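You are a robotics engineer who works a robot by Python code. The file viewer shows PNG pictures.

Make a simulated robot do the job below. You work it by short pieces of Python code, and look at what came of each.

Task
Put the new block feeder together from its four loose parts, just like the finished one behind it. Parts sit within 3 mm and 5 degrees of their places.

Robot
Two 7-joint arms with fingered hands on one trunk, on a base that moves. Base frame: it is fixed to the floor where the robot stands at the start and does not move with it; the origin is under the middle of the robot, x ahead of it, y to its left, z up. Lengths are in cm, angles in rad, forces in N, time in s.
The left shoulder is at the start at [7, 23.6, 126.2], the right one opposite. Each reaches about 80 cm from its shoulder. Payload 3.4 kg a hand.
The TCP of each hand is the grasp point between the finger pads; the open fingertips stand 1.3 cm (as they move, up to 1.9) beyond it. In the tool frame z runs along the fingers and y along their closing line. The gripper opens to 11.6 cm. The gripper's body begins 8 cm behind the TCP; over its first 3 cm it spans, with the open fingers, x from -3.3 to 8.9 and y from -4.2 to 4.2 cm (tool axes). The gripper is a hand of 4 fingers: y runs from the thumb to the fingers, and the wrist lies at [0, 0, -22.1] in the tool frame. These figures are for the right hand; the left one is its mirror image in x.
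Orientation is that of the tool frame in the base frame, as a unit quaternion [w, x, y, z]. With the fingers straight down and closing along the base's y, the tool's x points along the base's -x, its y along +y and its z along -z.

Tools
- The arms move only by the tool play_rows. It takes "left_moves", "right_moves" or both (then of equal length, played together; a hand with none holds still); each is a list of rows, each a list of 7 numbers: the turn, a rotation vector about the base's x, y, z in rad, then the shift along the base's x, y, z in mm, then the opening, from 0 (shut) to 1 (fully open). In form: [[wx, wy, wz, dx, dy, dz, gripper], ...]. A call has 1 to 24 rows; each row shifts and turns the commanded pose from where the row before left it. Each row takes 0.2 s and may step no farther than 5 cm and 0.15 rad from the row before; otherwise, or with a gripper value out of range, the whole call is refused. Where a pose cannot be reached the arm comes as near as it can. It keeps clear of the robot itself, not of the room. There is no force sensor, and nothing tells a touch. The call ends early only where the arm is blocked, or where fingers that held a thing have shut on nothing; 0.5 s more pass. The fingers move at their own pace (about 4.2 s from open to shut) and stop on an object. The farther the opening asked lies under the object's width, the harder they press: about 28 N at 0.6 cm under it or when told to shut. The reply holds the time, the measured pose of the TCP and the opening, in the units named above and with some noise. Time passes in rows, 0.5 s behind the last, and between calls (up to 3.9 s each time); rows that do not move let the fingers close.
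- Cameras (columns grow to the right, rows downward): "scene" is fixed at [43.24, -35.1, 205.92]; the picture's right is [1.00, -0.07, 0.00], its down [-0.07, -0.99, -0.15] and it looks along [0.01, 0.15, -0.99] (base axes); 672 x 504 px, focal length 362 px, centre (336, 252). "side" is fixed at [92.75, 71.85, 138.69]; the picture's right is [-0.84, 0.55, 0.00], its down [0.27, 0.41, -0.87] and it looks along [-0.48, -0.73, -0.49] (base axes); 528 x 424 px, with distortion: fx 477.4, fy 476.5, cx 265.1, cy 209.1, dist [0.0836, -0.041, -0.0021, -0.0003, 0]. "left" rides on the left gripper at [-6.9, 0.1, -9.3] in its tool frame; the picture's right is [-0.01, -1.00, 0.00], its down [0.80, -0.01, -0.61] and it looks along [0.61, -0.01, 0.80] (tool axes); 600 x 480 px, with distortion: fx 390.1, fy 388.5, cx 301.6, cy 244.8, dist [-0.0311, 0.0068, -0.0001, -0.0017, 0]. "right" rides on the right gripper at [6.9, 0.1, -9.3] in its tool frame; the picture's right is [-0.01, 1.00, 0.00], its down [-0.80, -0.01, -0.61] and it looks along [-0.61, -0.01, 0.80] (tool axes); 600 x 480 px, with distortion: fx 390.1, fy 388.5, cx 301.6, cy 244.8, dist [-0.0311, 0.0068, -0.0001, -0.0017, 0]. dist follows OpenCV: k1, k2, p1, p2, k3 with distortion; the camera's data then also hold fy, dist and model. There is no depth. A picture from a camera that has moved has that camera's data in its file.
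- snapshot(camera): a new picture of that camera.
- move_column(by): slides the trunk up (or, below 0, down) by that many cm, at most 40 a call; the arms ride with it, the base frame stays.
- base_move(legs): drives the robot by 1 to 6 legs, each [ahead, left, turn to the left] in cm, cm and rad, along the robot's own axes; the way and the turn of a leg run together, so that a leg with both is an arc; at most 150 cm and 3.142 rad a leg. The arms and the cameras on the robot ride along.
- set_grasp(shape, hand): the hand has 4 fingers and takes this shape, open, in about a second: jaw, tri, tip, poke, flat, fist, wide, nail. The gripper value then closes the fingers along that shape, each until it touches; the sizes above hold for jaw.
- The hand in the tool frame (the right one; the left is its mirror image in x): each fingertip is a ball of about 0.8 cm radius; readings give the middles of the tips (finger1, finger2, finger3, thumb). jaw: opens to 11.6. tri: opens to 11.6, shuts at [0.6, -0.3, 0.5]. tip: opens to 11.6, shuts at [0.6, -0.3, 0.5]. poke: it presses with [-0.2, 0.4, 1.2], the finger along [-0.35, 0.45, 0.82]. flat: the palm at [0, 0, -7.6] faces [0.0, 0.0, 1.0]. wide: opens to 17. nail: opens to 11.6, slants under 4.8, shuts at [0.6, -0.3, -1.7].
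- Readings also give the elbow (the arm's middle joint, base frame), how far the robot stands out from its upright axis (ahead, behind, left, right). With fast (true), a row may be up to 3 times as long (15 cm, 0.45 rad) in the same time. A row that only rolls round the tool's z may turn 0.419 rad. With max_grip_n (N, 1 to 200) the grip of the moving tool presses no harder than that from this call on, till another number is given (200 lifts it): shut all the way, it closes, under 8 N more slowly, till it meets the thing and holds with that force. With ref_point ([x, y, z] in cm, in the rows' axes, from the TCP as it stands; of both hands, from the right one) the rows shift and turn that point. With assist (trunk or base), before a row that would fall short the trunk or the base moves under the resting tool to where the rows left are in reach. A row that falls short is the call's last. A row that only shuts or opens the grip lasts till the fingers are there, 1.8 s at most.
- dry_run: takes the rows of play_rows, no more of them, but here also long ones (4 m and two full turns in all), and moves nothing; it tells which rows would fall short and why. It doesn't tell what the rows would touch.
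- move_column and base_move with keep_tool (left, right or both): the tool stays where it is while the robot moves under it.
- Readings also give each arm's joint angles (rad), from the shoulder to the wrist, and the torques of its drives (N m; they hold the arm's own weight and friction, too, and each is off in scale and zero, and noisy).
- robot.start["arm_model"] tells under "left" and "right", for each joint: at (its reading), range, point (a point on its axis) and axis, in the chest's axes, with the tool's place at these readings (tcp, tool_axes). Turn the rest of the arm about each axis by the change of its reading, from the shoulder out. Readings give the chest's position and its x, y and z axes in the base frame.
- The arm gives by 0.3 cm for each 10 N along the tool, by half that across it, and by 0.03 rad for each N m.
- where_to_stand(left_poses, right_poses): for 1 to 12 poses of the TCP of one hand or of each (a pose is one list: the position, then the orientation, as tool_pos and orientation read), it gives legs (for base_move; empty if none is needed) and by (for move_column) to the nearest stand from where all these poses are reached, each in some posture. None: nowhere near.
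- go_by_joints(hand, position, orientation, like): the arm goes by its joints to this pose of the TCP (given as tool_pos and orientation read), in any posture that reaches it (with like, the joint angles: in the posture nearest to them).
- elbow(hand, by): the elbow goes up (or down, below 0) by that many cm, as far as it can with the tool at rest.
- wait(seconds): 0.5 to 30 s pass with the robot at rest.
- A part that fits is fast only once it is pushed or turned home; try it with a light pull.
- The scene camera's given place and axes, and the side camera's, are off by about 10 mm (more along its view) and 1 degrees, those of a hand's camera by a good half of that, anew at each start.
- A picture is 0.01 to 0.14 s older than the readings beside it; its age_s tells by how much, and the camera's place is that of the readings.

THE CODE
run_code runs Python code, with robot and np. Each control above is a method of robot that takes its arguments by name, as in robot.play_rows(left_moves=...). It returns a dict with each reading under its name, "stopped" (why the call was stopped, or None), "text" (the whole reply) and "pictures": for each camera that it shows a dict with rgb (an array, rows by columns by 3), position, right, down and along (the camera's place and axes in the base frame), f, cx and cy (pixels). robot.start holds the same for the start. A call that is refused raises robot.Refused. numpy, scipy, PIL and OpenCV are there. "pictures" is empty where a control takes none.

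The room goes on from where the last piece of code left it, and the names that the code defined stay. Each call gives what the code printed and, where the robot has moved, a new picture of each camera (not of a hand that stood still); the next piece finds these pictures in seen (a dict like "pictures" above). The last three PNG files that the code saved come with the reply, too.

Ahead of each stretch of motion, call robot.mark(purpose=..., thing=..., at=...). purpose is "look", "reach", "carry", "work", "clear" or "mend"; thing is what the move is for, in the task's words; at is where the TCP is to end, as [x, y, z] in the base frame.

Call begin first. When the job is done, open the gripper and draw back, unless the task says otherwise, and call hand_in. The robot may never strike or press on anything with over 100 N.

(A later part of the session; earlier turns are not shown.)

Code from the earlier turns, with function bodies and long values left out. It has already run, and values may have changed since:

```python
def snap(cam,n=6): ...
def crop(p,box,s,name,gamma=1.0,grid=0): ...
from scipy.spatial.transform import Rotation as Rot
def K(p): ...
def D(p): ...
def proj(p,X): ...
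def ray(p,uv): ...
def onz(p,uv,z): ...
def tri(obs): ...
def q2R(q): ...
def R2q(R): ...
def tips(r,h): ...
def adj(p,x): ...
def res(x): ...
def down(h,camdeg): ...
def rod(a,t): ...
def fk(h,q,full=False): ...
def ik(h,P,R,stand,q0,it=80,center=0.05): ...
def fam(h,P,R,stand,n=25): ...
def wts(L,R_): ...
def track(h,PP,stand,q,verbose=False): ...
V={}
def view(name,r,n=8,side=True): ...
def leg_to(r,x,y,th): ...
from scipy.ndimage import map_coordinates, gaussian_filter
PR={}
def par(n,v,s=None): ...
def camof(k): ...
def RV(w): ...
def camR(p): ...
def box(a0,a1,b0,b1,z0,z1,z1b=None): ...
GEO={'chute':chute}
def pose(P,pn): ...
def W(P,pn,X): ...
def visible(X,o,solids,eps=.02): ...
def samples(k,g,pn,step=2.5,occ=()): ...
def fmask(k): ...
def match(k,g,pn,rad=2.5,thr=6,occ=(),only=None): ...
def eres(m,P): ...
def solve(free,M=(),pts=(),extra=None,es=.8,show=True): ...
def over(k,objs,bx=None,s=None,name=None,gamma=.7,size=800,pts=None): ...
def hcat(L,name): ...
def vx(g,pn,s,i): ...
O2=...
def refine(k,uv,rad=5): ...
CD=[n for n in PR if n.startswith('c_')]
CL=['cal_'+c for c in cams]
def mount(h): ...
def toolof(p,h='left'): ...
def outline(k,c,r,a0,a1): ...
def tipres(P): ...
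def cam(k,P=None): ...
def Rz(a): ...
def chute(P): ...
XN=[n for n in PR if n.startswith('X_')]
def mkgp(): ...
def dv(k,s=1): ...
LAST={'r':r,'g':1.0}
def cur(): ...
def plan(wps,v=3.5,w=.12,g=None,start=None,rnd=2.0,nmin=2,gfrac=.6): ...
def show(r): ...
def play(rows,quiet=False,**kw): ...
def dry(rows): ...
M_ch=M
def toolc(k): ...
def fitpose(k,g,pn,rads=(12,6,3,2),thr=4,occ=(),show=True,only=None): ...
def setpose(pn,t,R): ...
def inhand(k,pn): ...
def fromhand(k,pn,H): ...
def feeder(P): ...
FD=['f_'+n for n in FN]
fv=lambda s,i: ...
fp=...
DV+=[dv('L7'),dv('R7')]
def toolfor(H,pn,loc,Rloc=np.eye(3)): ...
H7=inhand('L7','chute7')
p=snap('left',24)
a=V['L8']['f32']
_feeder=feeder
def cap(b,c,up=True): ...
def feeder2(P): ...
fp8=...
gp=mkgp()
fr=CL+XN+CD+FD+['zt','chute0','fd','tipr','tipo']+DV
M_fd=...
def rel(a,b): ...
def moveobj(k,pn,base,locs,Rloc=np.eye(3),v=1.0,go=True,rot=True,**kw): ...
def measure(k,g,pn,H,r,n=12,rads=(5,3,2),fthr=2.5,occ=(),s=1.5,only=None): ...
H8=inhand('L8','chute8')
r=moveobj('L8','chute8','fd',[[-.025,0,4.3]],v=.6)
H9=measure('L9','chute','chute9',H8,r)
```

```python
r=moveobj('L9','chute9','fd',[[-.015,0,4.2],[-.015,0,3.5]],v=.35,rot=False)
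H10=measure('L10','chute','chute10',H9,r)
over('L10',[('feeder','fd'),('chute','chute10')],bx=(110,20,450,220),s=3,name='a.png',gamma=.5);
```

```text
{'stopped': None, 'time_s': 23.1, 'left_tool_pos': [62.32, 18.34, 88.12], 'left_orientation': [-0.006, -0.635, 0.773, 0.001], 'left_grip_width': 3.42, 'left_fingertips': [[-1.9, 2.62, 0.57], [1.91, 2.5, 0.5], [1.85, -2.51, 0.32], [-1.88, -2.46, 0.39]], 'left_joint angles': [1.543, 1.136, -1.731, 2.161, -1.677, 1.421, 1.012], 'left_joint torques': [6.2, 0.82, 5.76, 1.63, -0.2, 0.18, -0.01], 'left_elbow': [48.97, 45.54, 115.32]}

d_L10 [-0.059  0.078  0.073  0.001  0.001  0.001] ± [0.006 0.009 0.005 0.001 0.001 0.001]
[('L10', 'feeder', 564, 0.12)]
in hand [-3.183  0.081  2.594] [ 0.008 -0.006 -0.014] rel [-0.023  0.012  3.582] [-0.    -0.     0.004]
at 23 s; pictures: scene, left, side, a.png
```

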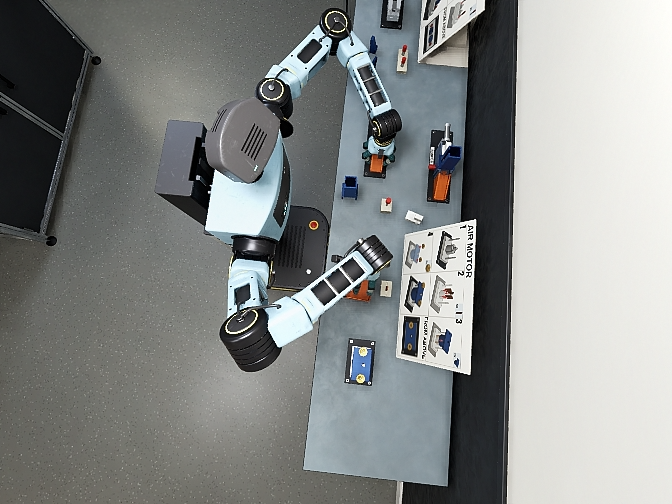

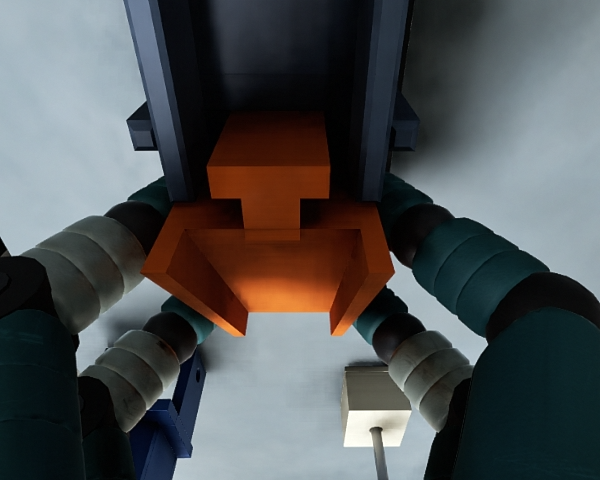

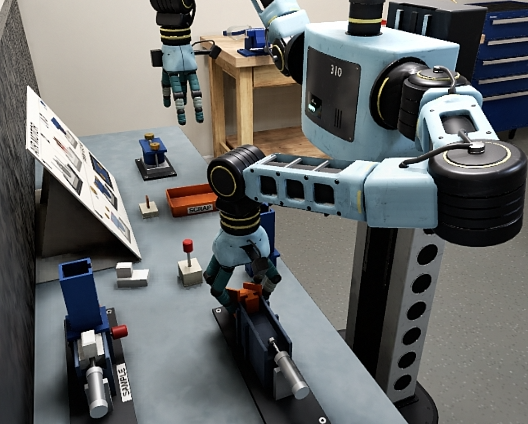

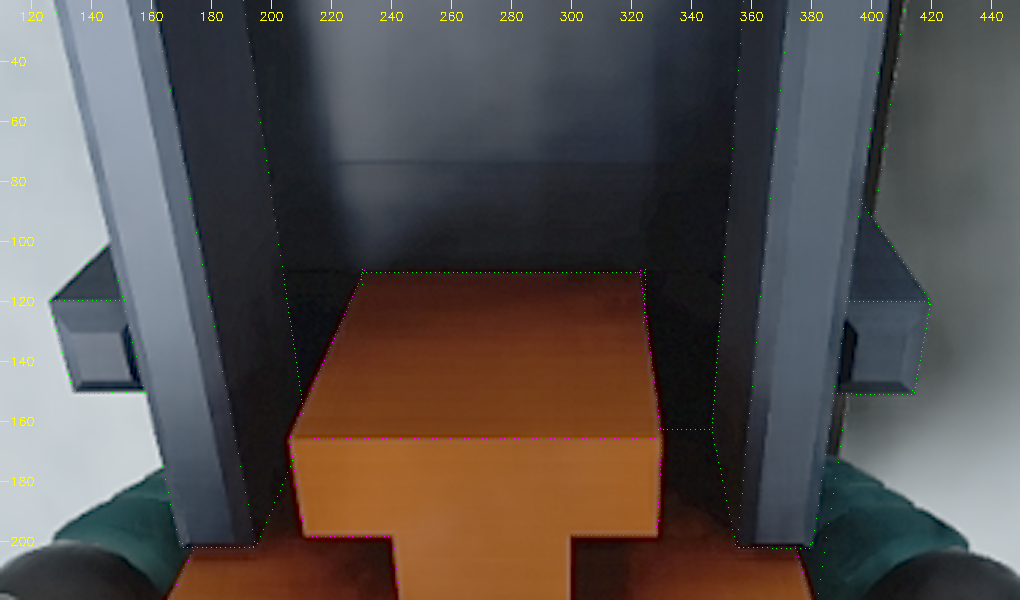

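```python
r=moveobj('L10','chute10','fd',[[-.02,0,0.68]],v=.5,rot=False)
H11=measure('L11','chute','chute11',H10,r)
over('L11',[('feeder','fd'),('chute','chute11')],bx=(40,20,500,350),s=2,name='a.png',gamma=.5);
```

```text
{'stopped': None, 'time_s': 24.9, 'left_tool_pos': [62.21, 18.24, 85.4], 'left_orientation': [-0.004, -0.635, 0.772, 0.0], 'left_grip_width': 3.45, 'left_fingertips': [[-1.9, 2.62, 0.57], [1.91, 2.5, 0.5], [1.85, -2.51, 0.32], [-1.88, -2.46, 0.39]], 'left_joint angles': [1.485, 1.119, -1.761, 2.133, -1.74, 1.365, 1.014], 'left_joint torques': [5.42, 1.22, 4.67, 1.36, -0.28, 0.24, -0.01], 'left_elbow': [48.87, 45.23, 114.24]}

d_L11 [-0.022 -0.052  0.003 -0.002  0.     0.   ] ± [0.003 0.003 0.002 0.001 0.001 0.   ]
[('L11', 'feeder', 790, 0.19)]
in hand [-3.14   0.06   2.601] [ 0.012 -0.005 -0.011] rel [-0.07  -0.037  0.806] [-0.005  0.002  0.   ]
at 25 s; pictures: scene, left, side, a.png
```

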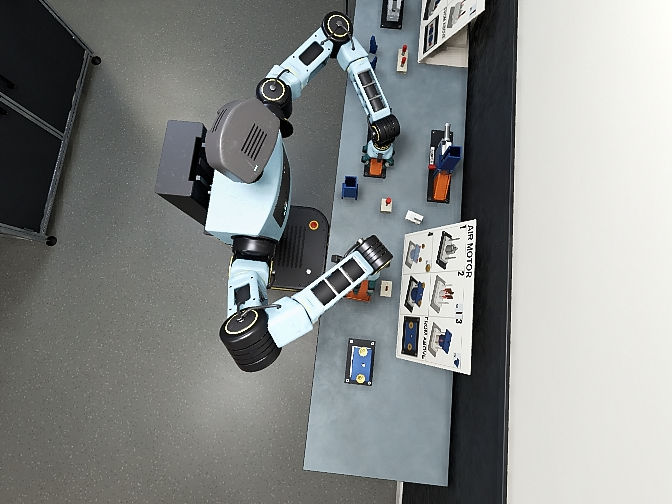

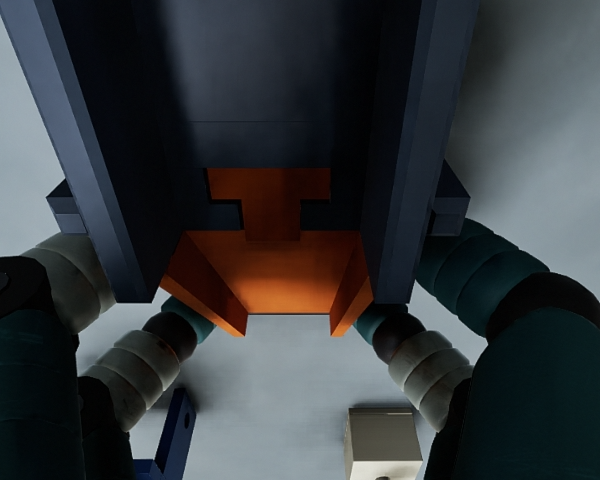

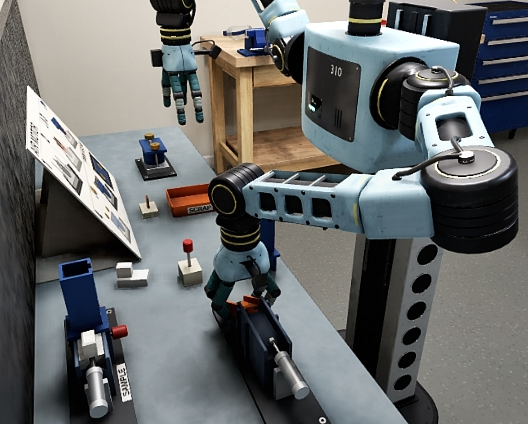

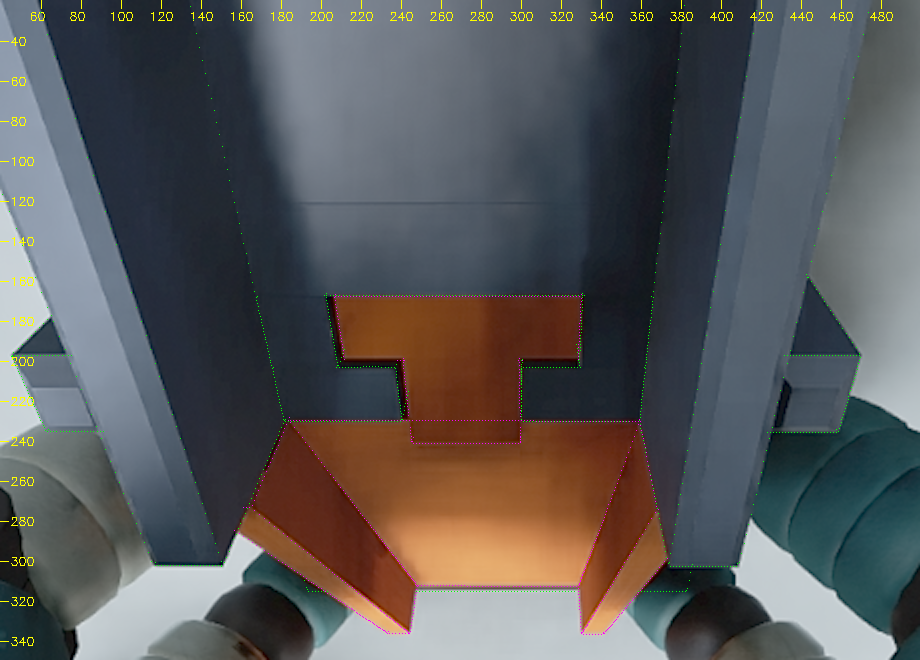

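```python
PR['chuteF']=PR['chute11'].copy()
def pusher(P):
    L,W,h,k0,k1,kw,kh=[P['p_'+n] for n in 'L W h k0 k1 kw kh'.split()]
    return np.array([box(-L,0,-W,W,0,h),box(-k1,-k0,-kw,kw,h,kh)])
GEO['pusher']=pusher
for n,v in dict(L=5.6,W=1.55,h=1.7,k0=0,k1=2.6,kw=.9,kh=4).items(): par('p_'+n,v,1.)
PD=[n for n in PR if n.startswith('p_')]; par('pu0',[76.3,-4.2,-.5])
pv=lambda s,i,pn='pu0':vx('pusher',pn,s,i)
pp=[('R0',pv(0,4),(402.7,287.7)),('R0',pv(0,7),(418.7,294.7)),('R0',pv(0,5),(382,309.3)),('R0',pv(1,4),(398.7,311.2)),('R0',pv(1,7),(407,314.7)),('R0',pv(1,6),(396.7,325)),('R0',pv(1,5),(388.3,321.3)),
('SD0',pv(0,4),(148.3,268.7)),('SD0',pv(0,7),(146.5,279)),('SD0',pv(0,6),(116.3,279.8)),('SD0',pv(0,3),(147.2,285.7)),('SD0',pv(1,6),(115.3,268)),('SD0',pv(1,7),(130.3,267.3)),('SD0',pv(1,4),(131.7,261.2)),('SD0',pv(1,5),(117,261.7)),('SC0',pv(0,4),(404.3,217.2)),('SC0',pv(0,7),(408.3,209.4))]
solve(PD+['pu0'],pts=pp,show=False)
M=[match(k,'pusher','pu0',rad=1.5) for k in['R0','SD0','L1']]; solve(PD+['pu0'],M,pts=pp)
def mag(P):
    T,t,H,fa,fb,f0,f1,la,li,lo,sl=[P['m_'+n] for n in 'T t H fa fb f0 f1 la li lo sl'.split()]; I=T-t
    return np.array([box(-fa,fa,-fb,fb,f0,f1),box(-la,la,-lo,-li,0,f0),box(-la,la,li,lo,0,f0),box(-T,-I,-T,T,f1,H),box(I,T,-T,T,f1,H),box(-I,I,-T,-I,f1,H),box(-I,-sl,I,T,f1,H),box(sl,I,I,T,f1,H)])
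GEO['mag']=mag
for n,v in dict(T=2,t=.4,H=13.7,fa=2.3,fb=2.7,f0=4,f1=4.5,la=1.45,li=2.15,lo=2.7,sl=.6).items(): par('m_'+n,v,1.)
MD=[n for n in PR if n.startswith('m_')]; par('mg0',[51.5,7,1.42])
mv=lambda s,i,pn='mg0':vx('mag',pn,s,i)
mp=[('SD0',mv(4,5),(255,216)),('SD0',mv(4,6),(274.5,211.3)),('SD0',mv(3,7),(265.3,201.5)),('SD0',mv(3,4),(246,205.7)),('SD0',mv(0,4),(242.7,247.5)),('SD0',mv(0,1),(253.3,262.7)),('SD0',mv(0,2),(279.3,255.7)),('SD0',mv(1,0),(245,270)),('SD0',mv(1,1),(250,277)),('SD0',mv(1,2),(253.2,276.5)),('SD0',mv(2,2),(275.5,270)),
('L0',mv(3,7),(400.3,18.8)),('L0',mv(4,6),(315.5,3.5)),('L1',mv(3,4),(66,257)),('L1',mv(1,0),(111,183.3)),('L1',mv(0,4),(99.5,202)),('L1',mv(0,7),(124.5,240)),('L7',mv(4,6),(286.5,342)),('L7',mv(3,7),(349,343))]
solve(MD+['mg0'],pts=mp,show=False)
M=[match(k,'mag','mg0',rad=2,thr=3) for k in['L0','SD0','L1','L8','L9','L10','L11']]; solve(MD+['mg0'],M,pts=mp)
hcat([over('R0',[('pusher','pu0')],size=500),over('SD0',[('pusher','pu0')],size=500),over('SD0',[('mag','mg0')],size=600)],'a.png')
hcat([over(k,[('mag','mg0')],size=600,gamma=.5) for k in['L1','L8','L11']],'b.png')
```

```text
p_L=5.340±0.053; p_W=1.559±0.023; p_h=1.881±0.025; p_k0=0.008±0.063; p_k1=2.610±0.064; p_kw=0.825±0.029; p_kh=4.184±0.033
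pu0 [75.886 -4.276 -0.492] ± [0.048 0.033 0.008]
[('R0', 'pusher', 71, 0.21), ('SD0', 'pusher', 58, 0.14), ('L1', 'pusher', 28, 0.49)]
m_T=1.968±0.004; m_t=0.353±0.014; m_H=14.067±0.019; m_fa=1.949±0.015; m_fb=2.716±0.007; m_f0=3.983±0.014; m_f1=5.123±0.009; m_la=1.264±0.011; m_li=2.059±0.007; m_lo=2.678±0.005; m_sl=0.669±0.033
mg0 [51.588  6.967  1.433] ± [0.005 0.009 0.001]
[('L0', 'mag', 69, 0.4), ('SD0', 'mag', 132, 0.29), ('L1', 'mag', 177, 0.26), ('L8', 'mag', 227, 0.44), ('L9', 'mag', 189, 0.3), ('L10', 'mag', 195, 0.29), ('L11', 'mag', 95, 0.25)]
at 25 s; pictures: a.png, b.png
```

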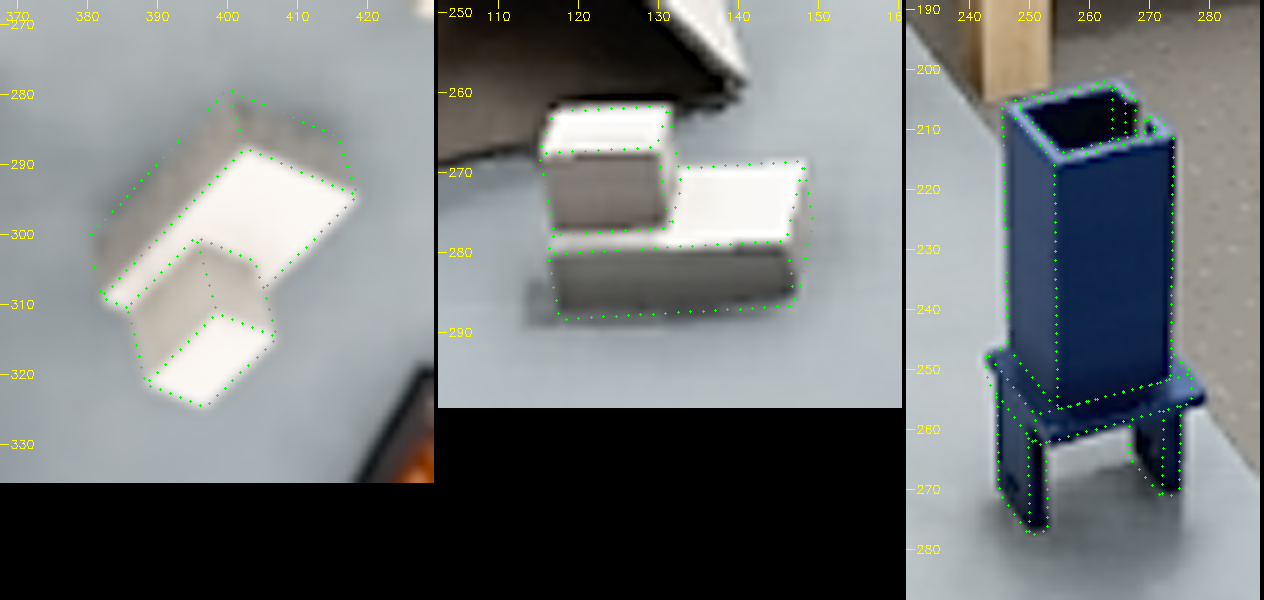

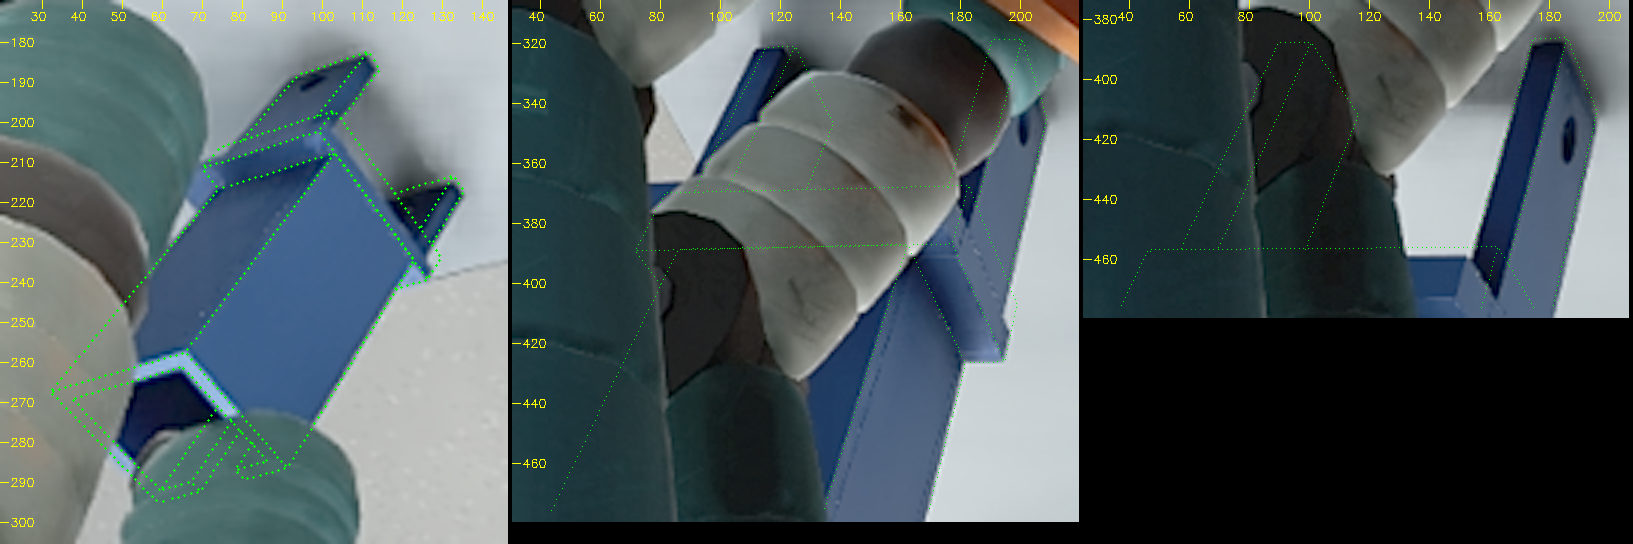

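```python
P_,R_=cur()
robot.mark(purpose='clear',thing='orange chute of the block feeder',at=(P_+[0,0,11]).tolist())
r=play([[0,0,0,0,0,0,.52]],quiet=True)
r=play(plan([(P_+[0,0,11],R_)],g=.85,gfrac=1))
view('L12',r)
G=W(PR,'pu0',[-1.3-.6,0,3.6])
robot.mark(purpose='reach',thing='white pusher of the block feeder',at=G.tolist())
r=robot.set_grasp(shape='tri',hand='left'); LAST['r']=r; LAST['g']=1.0; show(r)
```

```text
{'stopped': None, 'time_s': 27.9, 'left_tool_pos': [62.15, 18.26, 96.31], 'left_orientation': [-0.001, -0.635, 0.772, 0.002], 'left_grip_width': 9.98, 'left_fingertips': [[-1.99, 5.83, 0.56], [1.92, 5.75, 0.48], [1.88, -5.64, 0.41], [-1.88, -5.86, 0.44]], 'left_joint angles': [1.705, 1.147, -1.628, 2.182, -1.485, 1.595, 1.018], 'left_joint torques': [6.0, -0.3, 5.54, 0.48, -0.12, 0.12, -0.01], 'left_elbow': [48.6, 45.57, 117.56]}
{'stopped': None, 'time_s': 28.8, 'left_tool_pos': [62.14, 18.25, 96.28], 'left_orientation': [-0.001, -0.634, 0.773, 0.003], 'left_grip_width': 11.55, 'left_fingertips': [[-1.86, 6.6, 0.53], [1.96, 6.65, 0.57], [1.87, -6.53, 0.42], [-1.91, -6.59, 0.46]], 'left_joint angles': [1.705, 1.145, -1.628, 2.182, -1.485, 1.595, 1.018], 'left_joint torques': [6.37, 0.6, 5.99, 0.87, -0.05, 0.13, -0.06], 'left_elbow': [48.6, 45.57, 117.56]}
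at 29 s; pictures: scene, left, side
```

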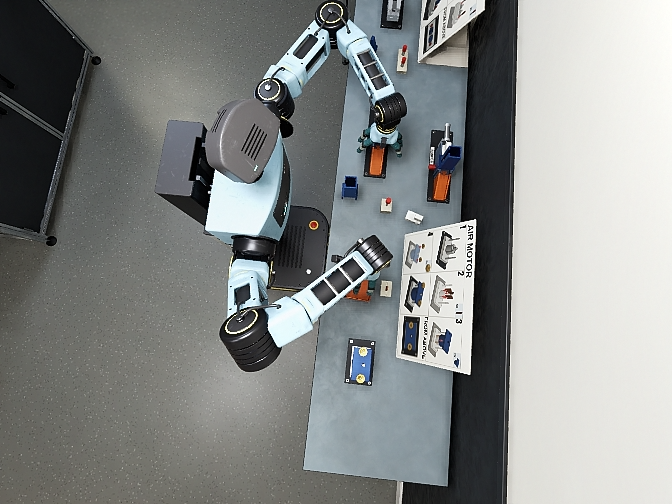

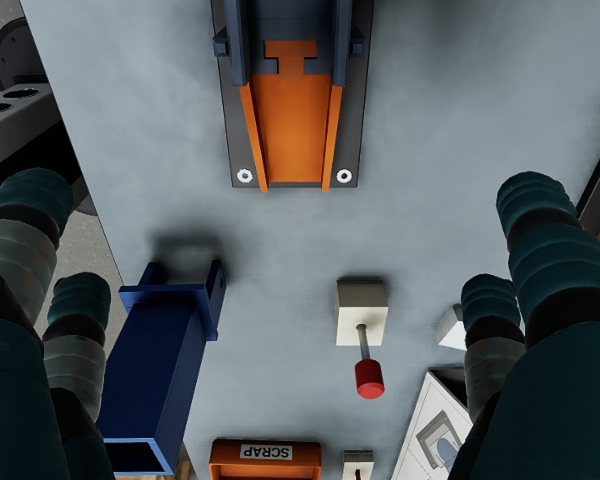

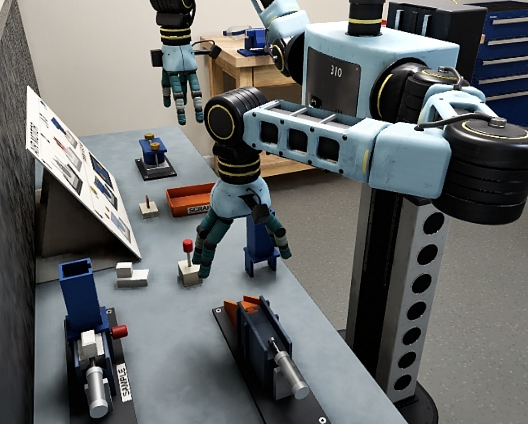

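```python
view('L13',r)
RG=down('left',np.degrees(PR['pu0'][2]))
rows=plan([(G+[1.0,0.6,11],RG)],w=.14,g=.33,gfrac=.9); dry(rows)
r=play(rows); view('L14',r)
over('L14',[('pusher','pu0')],name='a.png');
crop(V['L14']['side'],(60,90,200,300),5,'b.png',.7,10);
```

```text
16 every row is in reach
left fingertips at the last pose, as now bent (base frame): [[79.9, 2.1, 96.1], [76.6, 3.9, 96.1], [70.4, -7.7, 96.1], [73.7, -9.5, 96.1]]
{'stopped': None, 'time_s': 33.2, 'left_tool_pos': [75.22, -2.81, 96.43], 'left_orientation': [-0.001, 0.244, 0.97, -0.002], 'left_grip_width': 3.79, 'left_fingertips': [[-1.85, 2.72, 0.48], [1.91, 2.74, 0.41], [1.9, -2.64, 0.42], [-1.87, -2.77, 0.51]], 'left_joint angles': [1.634, 0.22, -1.58, 1.134, -1.517, 1.597, -0.97], 'left_joint torques': [10.67, 1.33, 5.58, 1.23, -0.04, -0.01, -0.08], 'left_elbow': [58.78, 22.79, 117.73]}
at 33 s; pictures: scene, left, side, a.png, b.png
```

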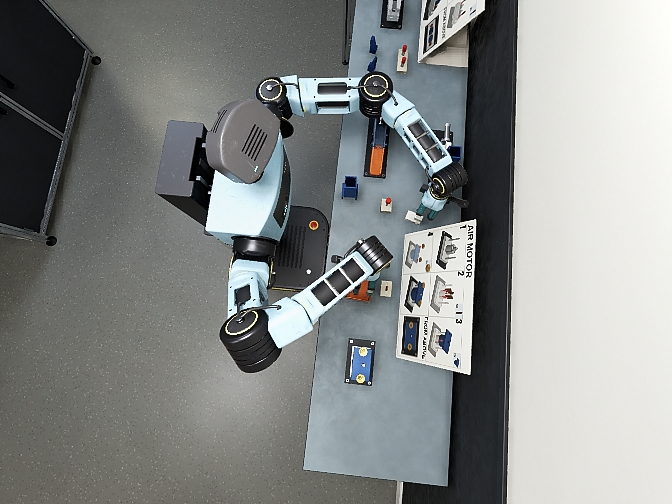

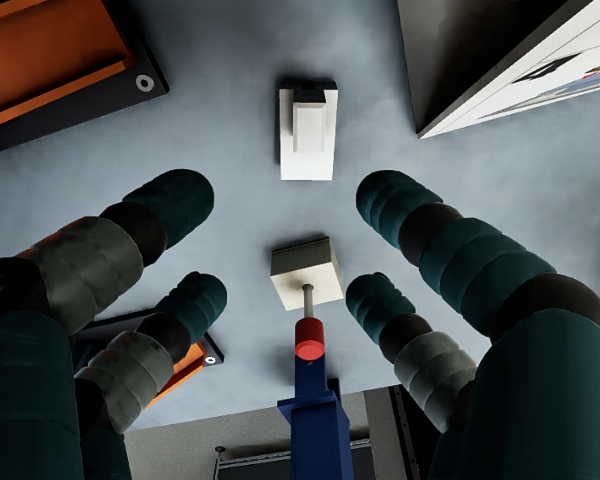

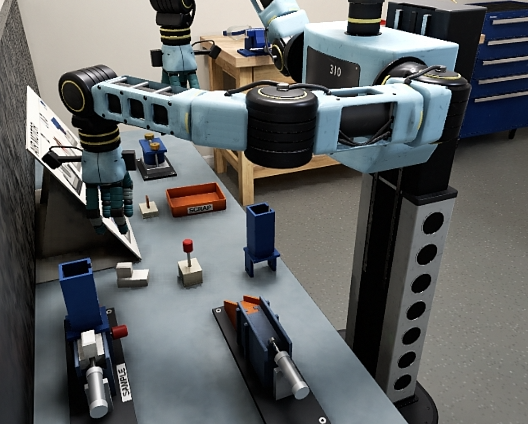

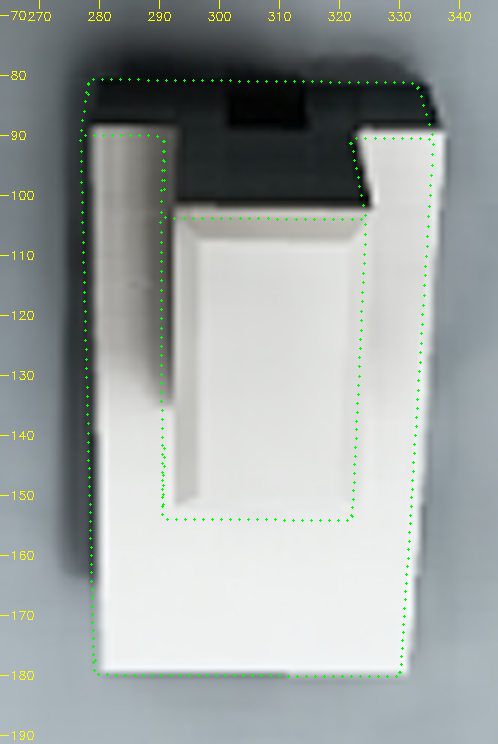

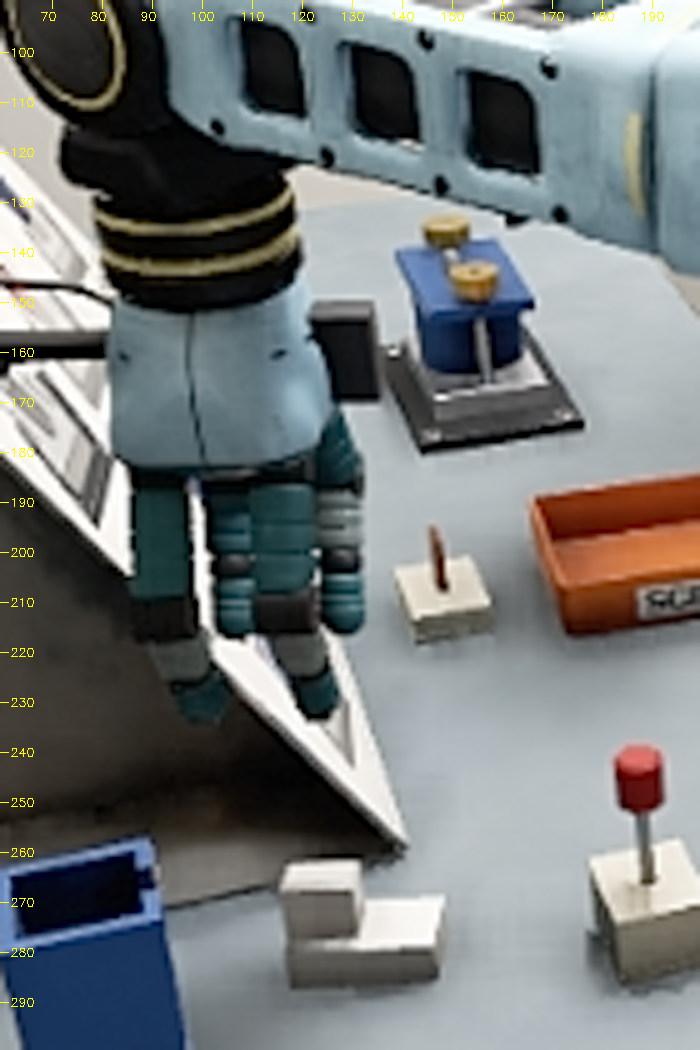

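```python
par('p_sw',.35,.3); par('p_sh',1.6,.5); PD=[n for n in PR if n.startswith('p_')]
def pusher(P):
    L,W,h,k1,kw,kh,sw,sh=[P['p_'+n] for n in 'L W h k1 kw kh sw sh'.split()]; kb=box(-k1,0,-kw,kw,h,kh)
    return np.array([box(-L,0,-W,W,sh,h),kb,box(-L,0,-W,-sw,0,sh),box(-L,0,sw,W,0,sh),box(-L,-1.5,-sw,sw,0,sh),cap(kb,.2)])
GEO['pusher']=pusher; PD.remove('p_k0'); PR['p_kh']=4.0
pp=[x for i,x in enumerate(pp) if i!=10]
pp14=[('L14',pv(0,6),(278.5,88.3)),('L14',pv(0,5),(337.7,89)),('L14',pv(0,7),(280,180)),('L14',pv(0,4),(331.5,180.3)),('L14',pv(1,6),(292.3,102)),('L14',pv(1,5),(325.5,102.3)),('L14',pv(1,7),(292.5,152)),('L14',pv(3,5),(301.5,88.5)),('L14',pv(2,6),(314.5,89))]
dv('L14')
solve(PD+['pu0'],pts=pp+pp14*2,show=False)
M_pu=[match(k,'pusher','pu0',rad=1.5,thr=4) for k in['R0','SD0','L14']]; solve(PD+['pu0'],M_pu,pts=pp+pp14)
Pt,Rt=toolc('L14'); cs=cam('SD0')
for uv,x in[((93,213),-1.9),((117,212),1.9),((100,229),-1.9),((123,228),1.9),((93,185),-1.9)]:
    o,d=ray(cs,uv); o=Rt.T@(o-Pt); d=Rt.T@d; print(o+d*(x-o[0])/d[0])
for uv in[(134,151),(134,169)]:
    o,d=ray(cs,uv); o=Rt.T@(o-Pt); d=Rt.T@d; print('box',o+d*(0-o[1])/d[1])
print(tri([(cam('L14'),(419.5,138)),(cs,(141,258.5)),(cam('R7'),(457,212))]),PR['X_sign3'])
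over('L14',[('pusher','pu0')],name='a.png');
```

```text
p_L=5.373±0.009; p_W=1.559±0.003; p_h=1.869±0.019; p_k1=2.601±0.014; p_kw=0.804±0.006; p_kh=4.136±0.020; p_sw=0.344±0.024; p_sh=1.861±0.017
pu0 [75.898 -4.383 -0.495] ± [0.005 0.005 0.002]
[('R0', 'pusher', 143, 0.51), ('SD0', 'pusher', 100, 0.21), ('L14', 'pusher', 436, 0.11)]
[-1.9    4.421 -3.582]
[ 1.9    4.728 -3.759]
[-1.9    2.499  0.604]
[1.9   2.72  0.475]
[-1.9    1.584 -7.196]
box [  4.989   0.    -12.255]
box [ 4.563  0.    -9.1  ]
(array([69.962, -8.841, 82.775]), array([-1.259,  1.121, -0.353, -0.354, -2.639,  0.85 ])) [ 84.665 -11.238 108.749]
at 33 s; pictures: a.png
```

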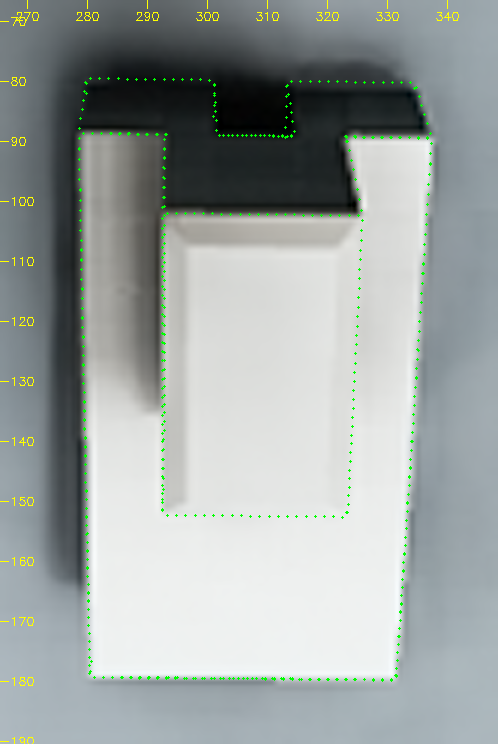

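```python
G=W(PR,'pu0',[-1.65-1.88,0,3.15+.48]); RG=down('left',np.degrees(PR['pu0'][2]))
robot.mark(purpose='reach',thing='white pusher of the block feeder',at=G.tolist())
r=play(plan([(G+[0,0,4],RG),(G,RG,1.5)],v=2.5,g=.27)); view('L15',r,16); dv('L15')
for rad in(6,3,2):
    m=match('L15','pusher','pu0',rad=rad,thr=3); solve(['d_L15'],[m],es=max(.8,rad/3),show=rad==2)
print(inhand('L15','pu0'))
hcat([over('L15',[('pusher','pu0')],bx=(200,90,390,290),s=4),crop(np.clip(V['L15']['f32']*2,0,255),(230,110,350,230),7,None,.6,10)],'a.png')
```

```text
{'stopped': None, 'time_s': 35.2, 'left_tool_pos': [72.79, -2.62, 85.55], 'left_orientation': [-0.002, 0.244, 0.97, 0.003], 'left_grip_width': 3.1, 'left_fingertips': [[-1.83, 2.39, 0.56], [1.97, 2.28, 0.39], [1.86, -2.25, 0.54], [-1.86, -2.37, 0.49]], 'left_joint angles': [1.464, 0.248, -1.679, 1.232, -1.628, 1.417, -0.89], 'left_joint torques': [10.29, 0.88, 5.89, 1.64, -0.13, -0.06, -0.03], 'left_elbow': [58.35, 23.84, 113.01]}

d_L15 [ 0.035  0.084 -0.004  0.001  0.001 -0.001] ± [0.007 0.007 0.006 0.001 0.001 0.001]
[('L15', 'pusher', 847, 0.11)]
(array([-3.555, -0.03 ,  3.724]), array([[-1.   , -0.003,  0.005],
       [-0.003,  1.   ,  0.006],
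       [-0.005,  0.006, -1.   ]]))
at 35 s; pictures: scene, left, side, a.png
```

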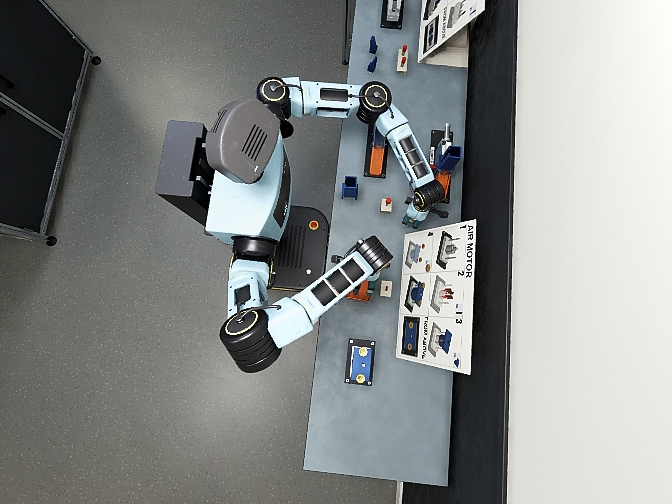

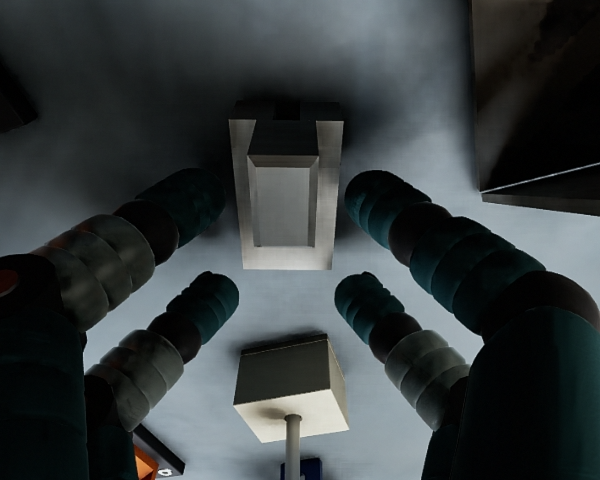

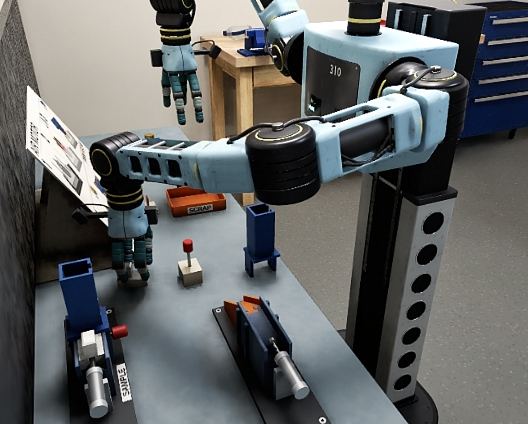

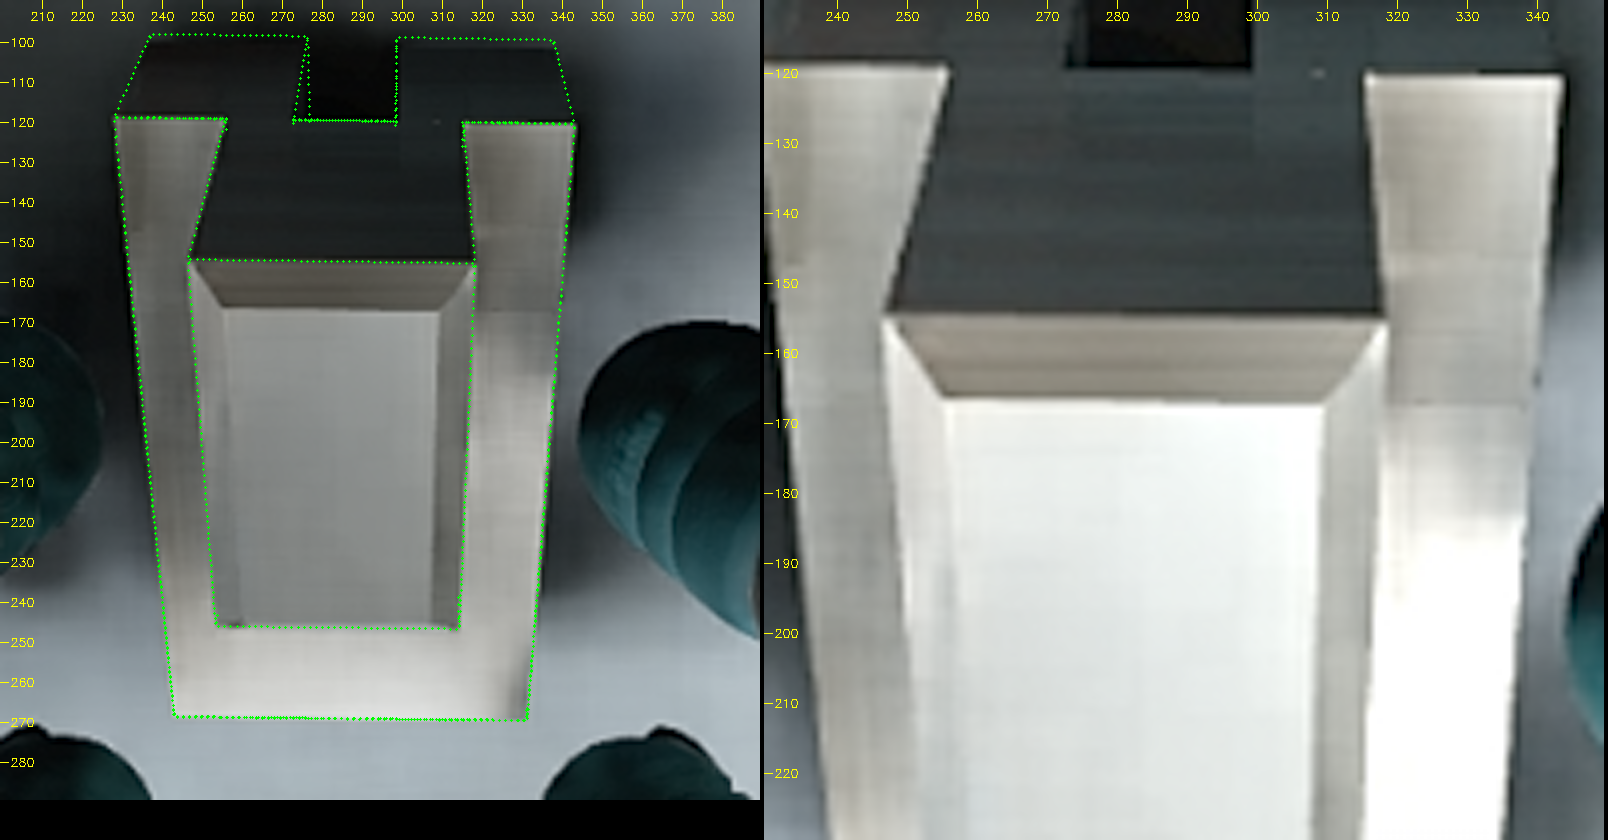

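```python
def onplane(k,pn,uv,ax,val):
    t,R=pose(PR,pn); o,d=ray(cam(k),uv); o=R.T@(o-t); d=R.T@d; return o+d*(val-o[ax])/d[ax]
M_pu=[match(k,'pusher','pu0',rad=1.5,thr=4) for k in['SD0','L14','L15']]; solve(PD+['pu0','d_L14','d_L15'],M_pu,pts=pp)
for v in(148,167.5): print(onplane('L15','pu0',(330,v),2,PR['p_h']))
im=V['L15']['f32'].mean(2); pr=im[122:200,322:336].mean(1); pl=im[122:200,236:245].mean(1)
print(np.c_[np.arange(122,200),pr-gaussian_filter(pr,2),pl-gaussian_filter(pl,2)][(np.abs(pr-gaussian_filter(pr,2))>.7)|(np.abs(pl-gaussian_filter(pl,2))>.5)])
# sample
par('sm',[84.7,10.2,1.385]); 
def samp(P):
    pu=pusher(P)+[P['s_pa'],0,P['f_hf']-.05]; mg=mag(P)+[3.05,0,P['f_hw']+.1-P['m_f0']]
    return np.concatenate([GEO['feeder'](P),pu,mg,chute(P)+[-.04,0,.85]])
GEO['samp']=samp; par('s_pa',10.5)
sv=lambda s,i:vx('samp','sm',s,i); n0=19
sp=[('SD0',sv(1,5),(74.7,367.3)),('SD0',sv(2,6),(109.5,356.5)),('SD0',sv(0,7),(113.3,307.3)),('SD0',sv(n0,6),(104,353.7)),('SD0',sv(n0,5),(78.5,360.5)),('SD0',sv(n0+1,6),(95.5,342.7)),('SD0',sv(n0+1,5),(81.7,346)),('SC0',sv(0,6),(430.7,129.3)),('SC0',sv(0,5),(452.5,131.6)),('SC0',sv(0,7),(426.7,200.8)),('L14',sv(0,7),(168.5,92.5))]
solve(['sm','s_pa'],pts=sp,show=False)
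M=[match('SD0','samp','sm',rad=1.5,only=list(range(25))),match('L14','samp','sm',rad=2,only=[0])]; solve(['sm','s_pa'],M,pts=sp)
print('rod head',onplane('SD0','fd',(272,341.5),1,0),onplane('SD0','fd',(271.5,336.3),1,0))
hcat([over('SD0',[('samp','sm')],bx=(55,300,135,400),s=9),over('SD0',[('feeder','fd')],bx=(255,325,300,375),s=18,pts=W(PR,'fd',[[a,0,7.15] for a in(9,9.5,10,10.5,11,12)]))],'a.png')
```

```text
p_L=5.383±0.013; p_W=1.560±0.004; p_h=1.835±0.024; p_k1=2.597±0.009; p_kw=0.807±0.003; p_kh=4.096±0.022; p_sw=0.372±0.006; p_sh=1.835±0.024
pu0 [75.891 -4.336 -0.496] ± [0.02  0.026 0.001]
d_L14 [-0.031  0.017 -0.009 -0.    -0.001 -0.   ] ± [0.029 0.029 0.042 0.001 0.001 0.001]
d_L15 [ 0.001  0.074  0.025  0.     0.    -0.   ] ± [0.027 0.024 0.026 0.001 0.001 0.001]
[('SD0', 'pusher', 98, 0.12), ('L14', 'pusher', 437, 0.1), ('L15', 'pusher', 837, 0.09)]
[-0.799 -1.248  1.835]
[-1.407 -1.283  1.835]
[[122.      6.5     1.675]
 [123.     -1.426   1.639]
 [125.      0.279  -0.501]
 [126.     -0.714  -1.296]
 [127.     -1.424   0.763]
 [129.     -0.659  -0.856]
 [130.     -1.356  -0.094]
 [131.     -0.197   1.786]
 [133.     -0.283  -0.922]
 [140.     -0.209  -0.646]
 [143.     -0.936  -0.086]
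 [144.     -0.544  -1.373]
 [145.     -1.816  -0.923]
 [147.      2.597   0.581]
 [148.      2.329   0.511]
 [150.     -0.867   0.07 ]
 [151.     -0.975   0.654]
 [153.     -0.179  -0.505]
 [155.      0.654   0.83 ]
 [156.      1.199   0.155]
 [157.     -1.673  -0.67 ]
 [158.      1.239   0.002]
 [160.      0.382  -0.795]
 [162.     -1.13   -0.182]
 [163.     -0.324   1.14 ]
 [164.     -0.163   1.878]
 [165.     -1.436   0.86 ]
 [166.     -2.392  -0.73 ]
 [167.     -5.759   0.712]
 [168.      4.374  -1.191]
 [169.      2.164  -0.972]
 [170.      1.518  -0.   ]
 [172.     -1.684   0.133]
 [173.     -0.762   0.396]
 [174.      1.387  -0.106]
 [175.     -0.836   0.752]
 [177.      0.495  -0.762]
 [178.      1.501  -0.11 ]
 [181.     -1.752   0.248]
 [182.     -2.692   0.98 ]
 [183.     -1.931  -0.17 ]
 [184.      1.61   -1.085]
 [186.     -0.003  -0.768]
 [187.      1.35    0.509]
 [188.      0.74    1.353]
 [189.      0.847  -0.239]
 [190.      1.992  -0.73 ]
 [191.     -0.012   0.579]
 [192.      0.334   0.658]
 [195.     -0.838   0.316]
 [197.     -0.721   0.53 ]
 [198.      2.638  -0.727]
 [199.      1.306  -1.149]]
s_pa=10.193±0.037
sm [84.506 10.048  1.387] ± [0.007 0.028 0.001]
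[('SD0', 'samp', 277, 0.29), ('L14', 'samp', 55, 0.12)]
rod head [8.943 0.    7.1  ] [8.751 0.    7.902]
at 35 s; pictures: a.png
```

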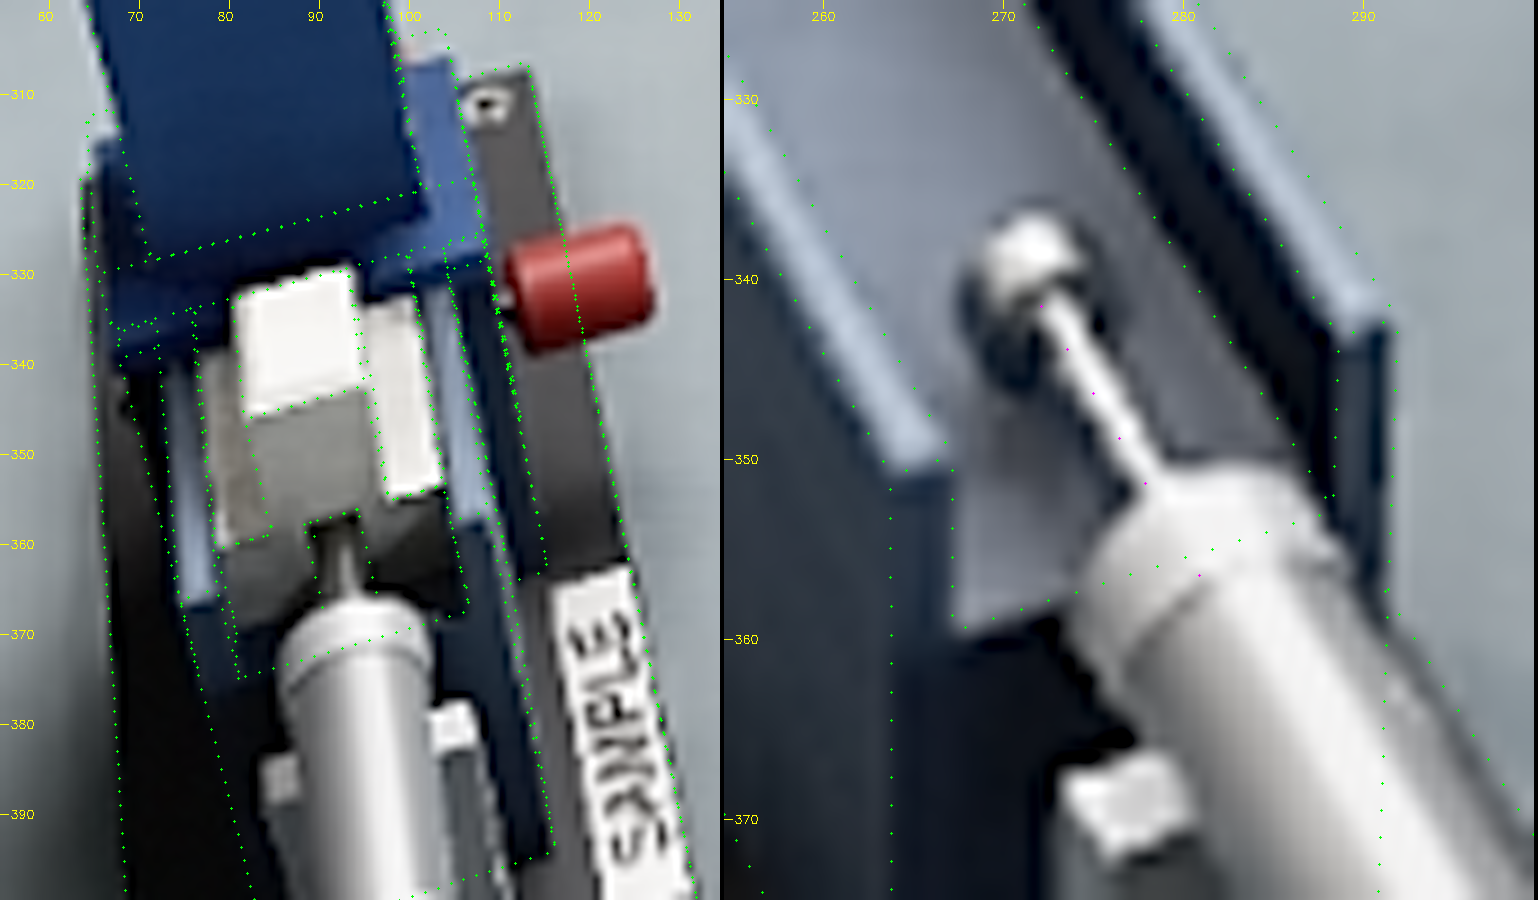

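```python
H15=inhand('L15','pu0')
r=play([[0,0,0,0,0,0,0.0]],max_grip_n=16); view('L16',r); dv('L16')
def ph(H): print('in hand',H[0],Rot.from_matrix(H[1]@np.diag([-1,1,-1])).as_rotvec())
fromhand('L16','pu16',H15); fitpose('L16','pusher','pu16',rads=(8,5,3,2)); H16=inhand('L16','pu16'); ph(H15); ph(H16)
over('L16',[('pusher','pu16')],bx=(200,90,390,290),s=3,name='a.png');
```

```text
{'stopped': None, 'time_s': 37.3, 'left_tool_pos': [72.78, -2.62, 85.55], 'left_orientation': [-0.003, 0.244, 0.97, 0.003], 'left_grip_width': 0.91, 'left_fingertips': [[-1.88, 1.25, 0.35], [1.96, 0.54, 0.26], [1.92, -0.48, 0.41], [-1.95, -1.28, 0.4]], 'left_joint angles': [1.464, 0.248, -1.677, 1.234, -1.628, 1.417, -0.89], 'left_joint torques': [10.82, 0.34, 6.13, 1.6, -0.06, 0.04, -0.09], 'left_elbow': [58.35, 23.84, 113.01]}

pu16 [76.009 -4.385 82.021 -0.011 -0.013 -0.495] ± [0.005 0.004 0.008 0.001 0.001 0.001]
[('L16', 'pusher', 603, 0.1)]
in hand [-3.555 -0.03   3.7  ] [ 0.006 -0.006  0.003]
in hand [-3.618 -0.011  3.6  ] [ 0.01  -0.023  0.003]
at 37 s; pictures: scene, left, side, a.png
```

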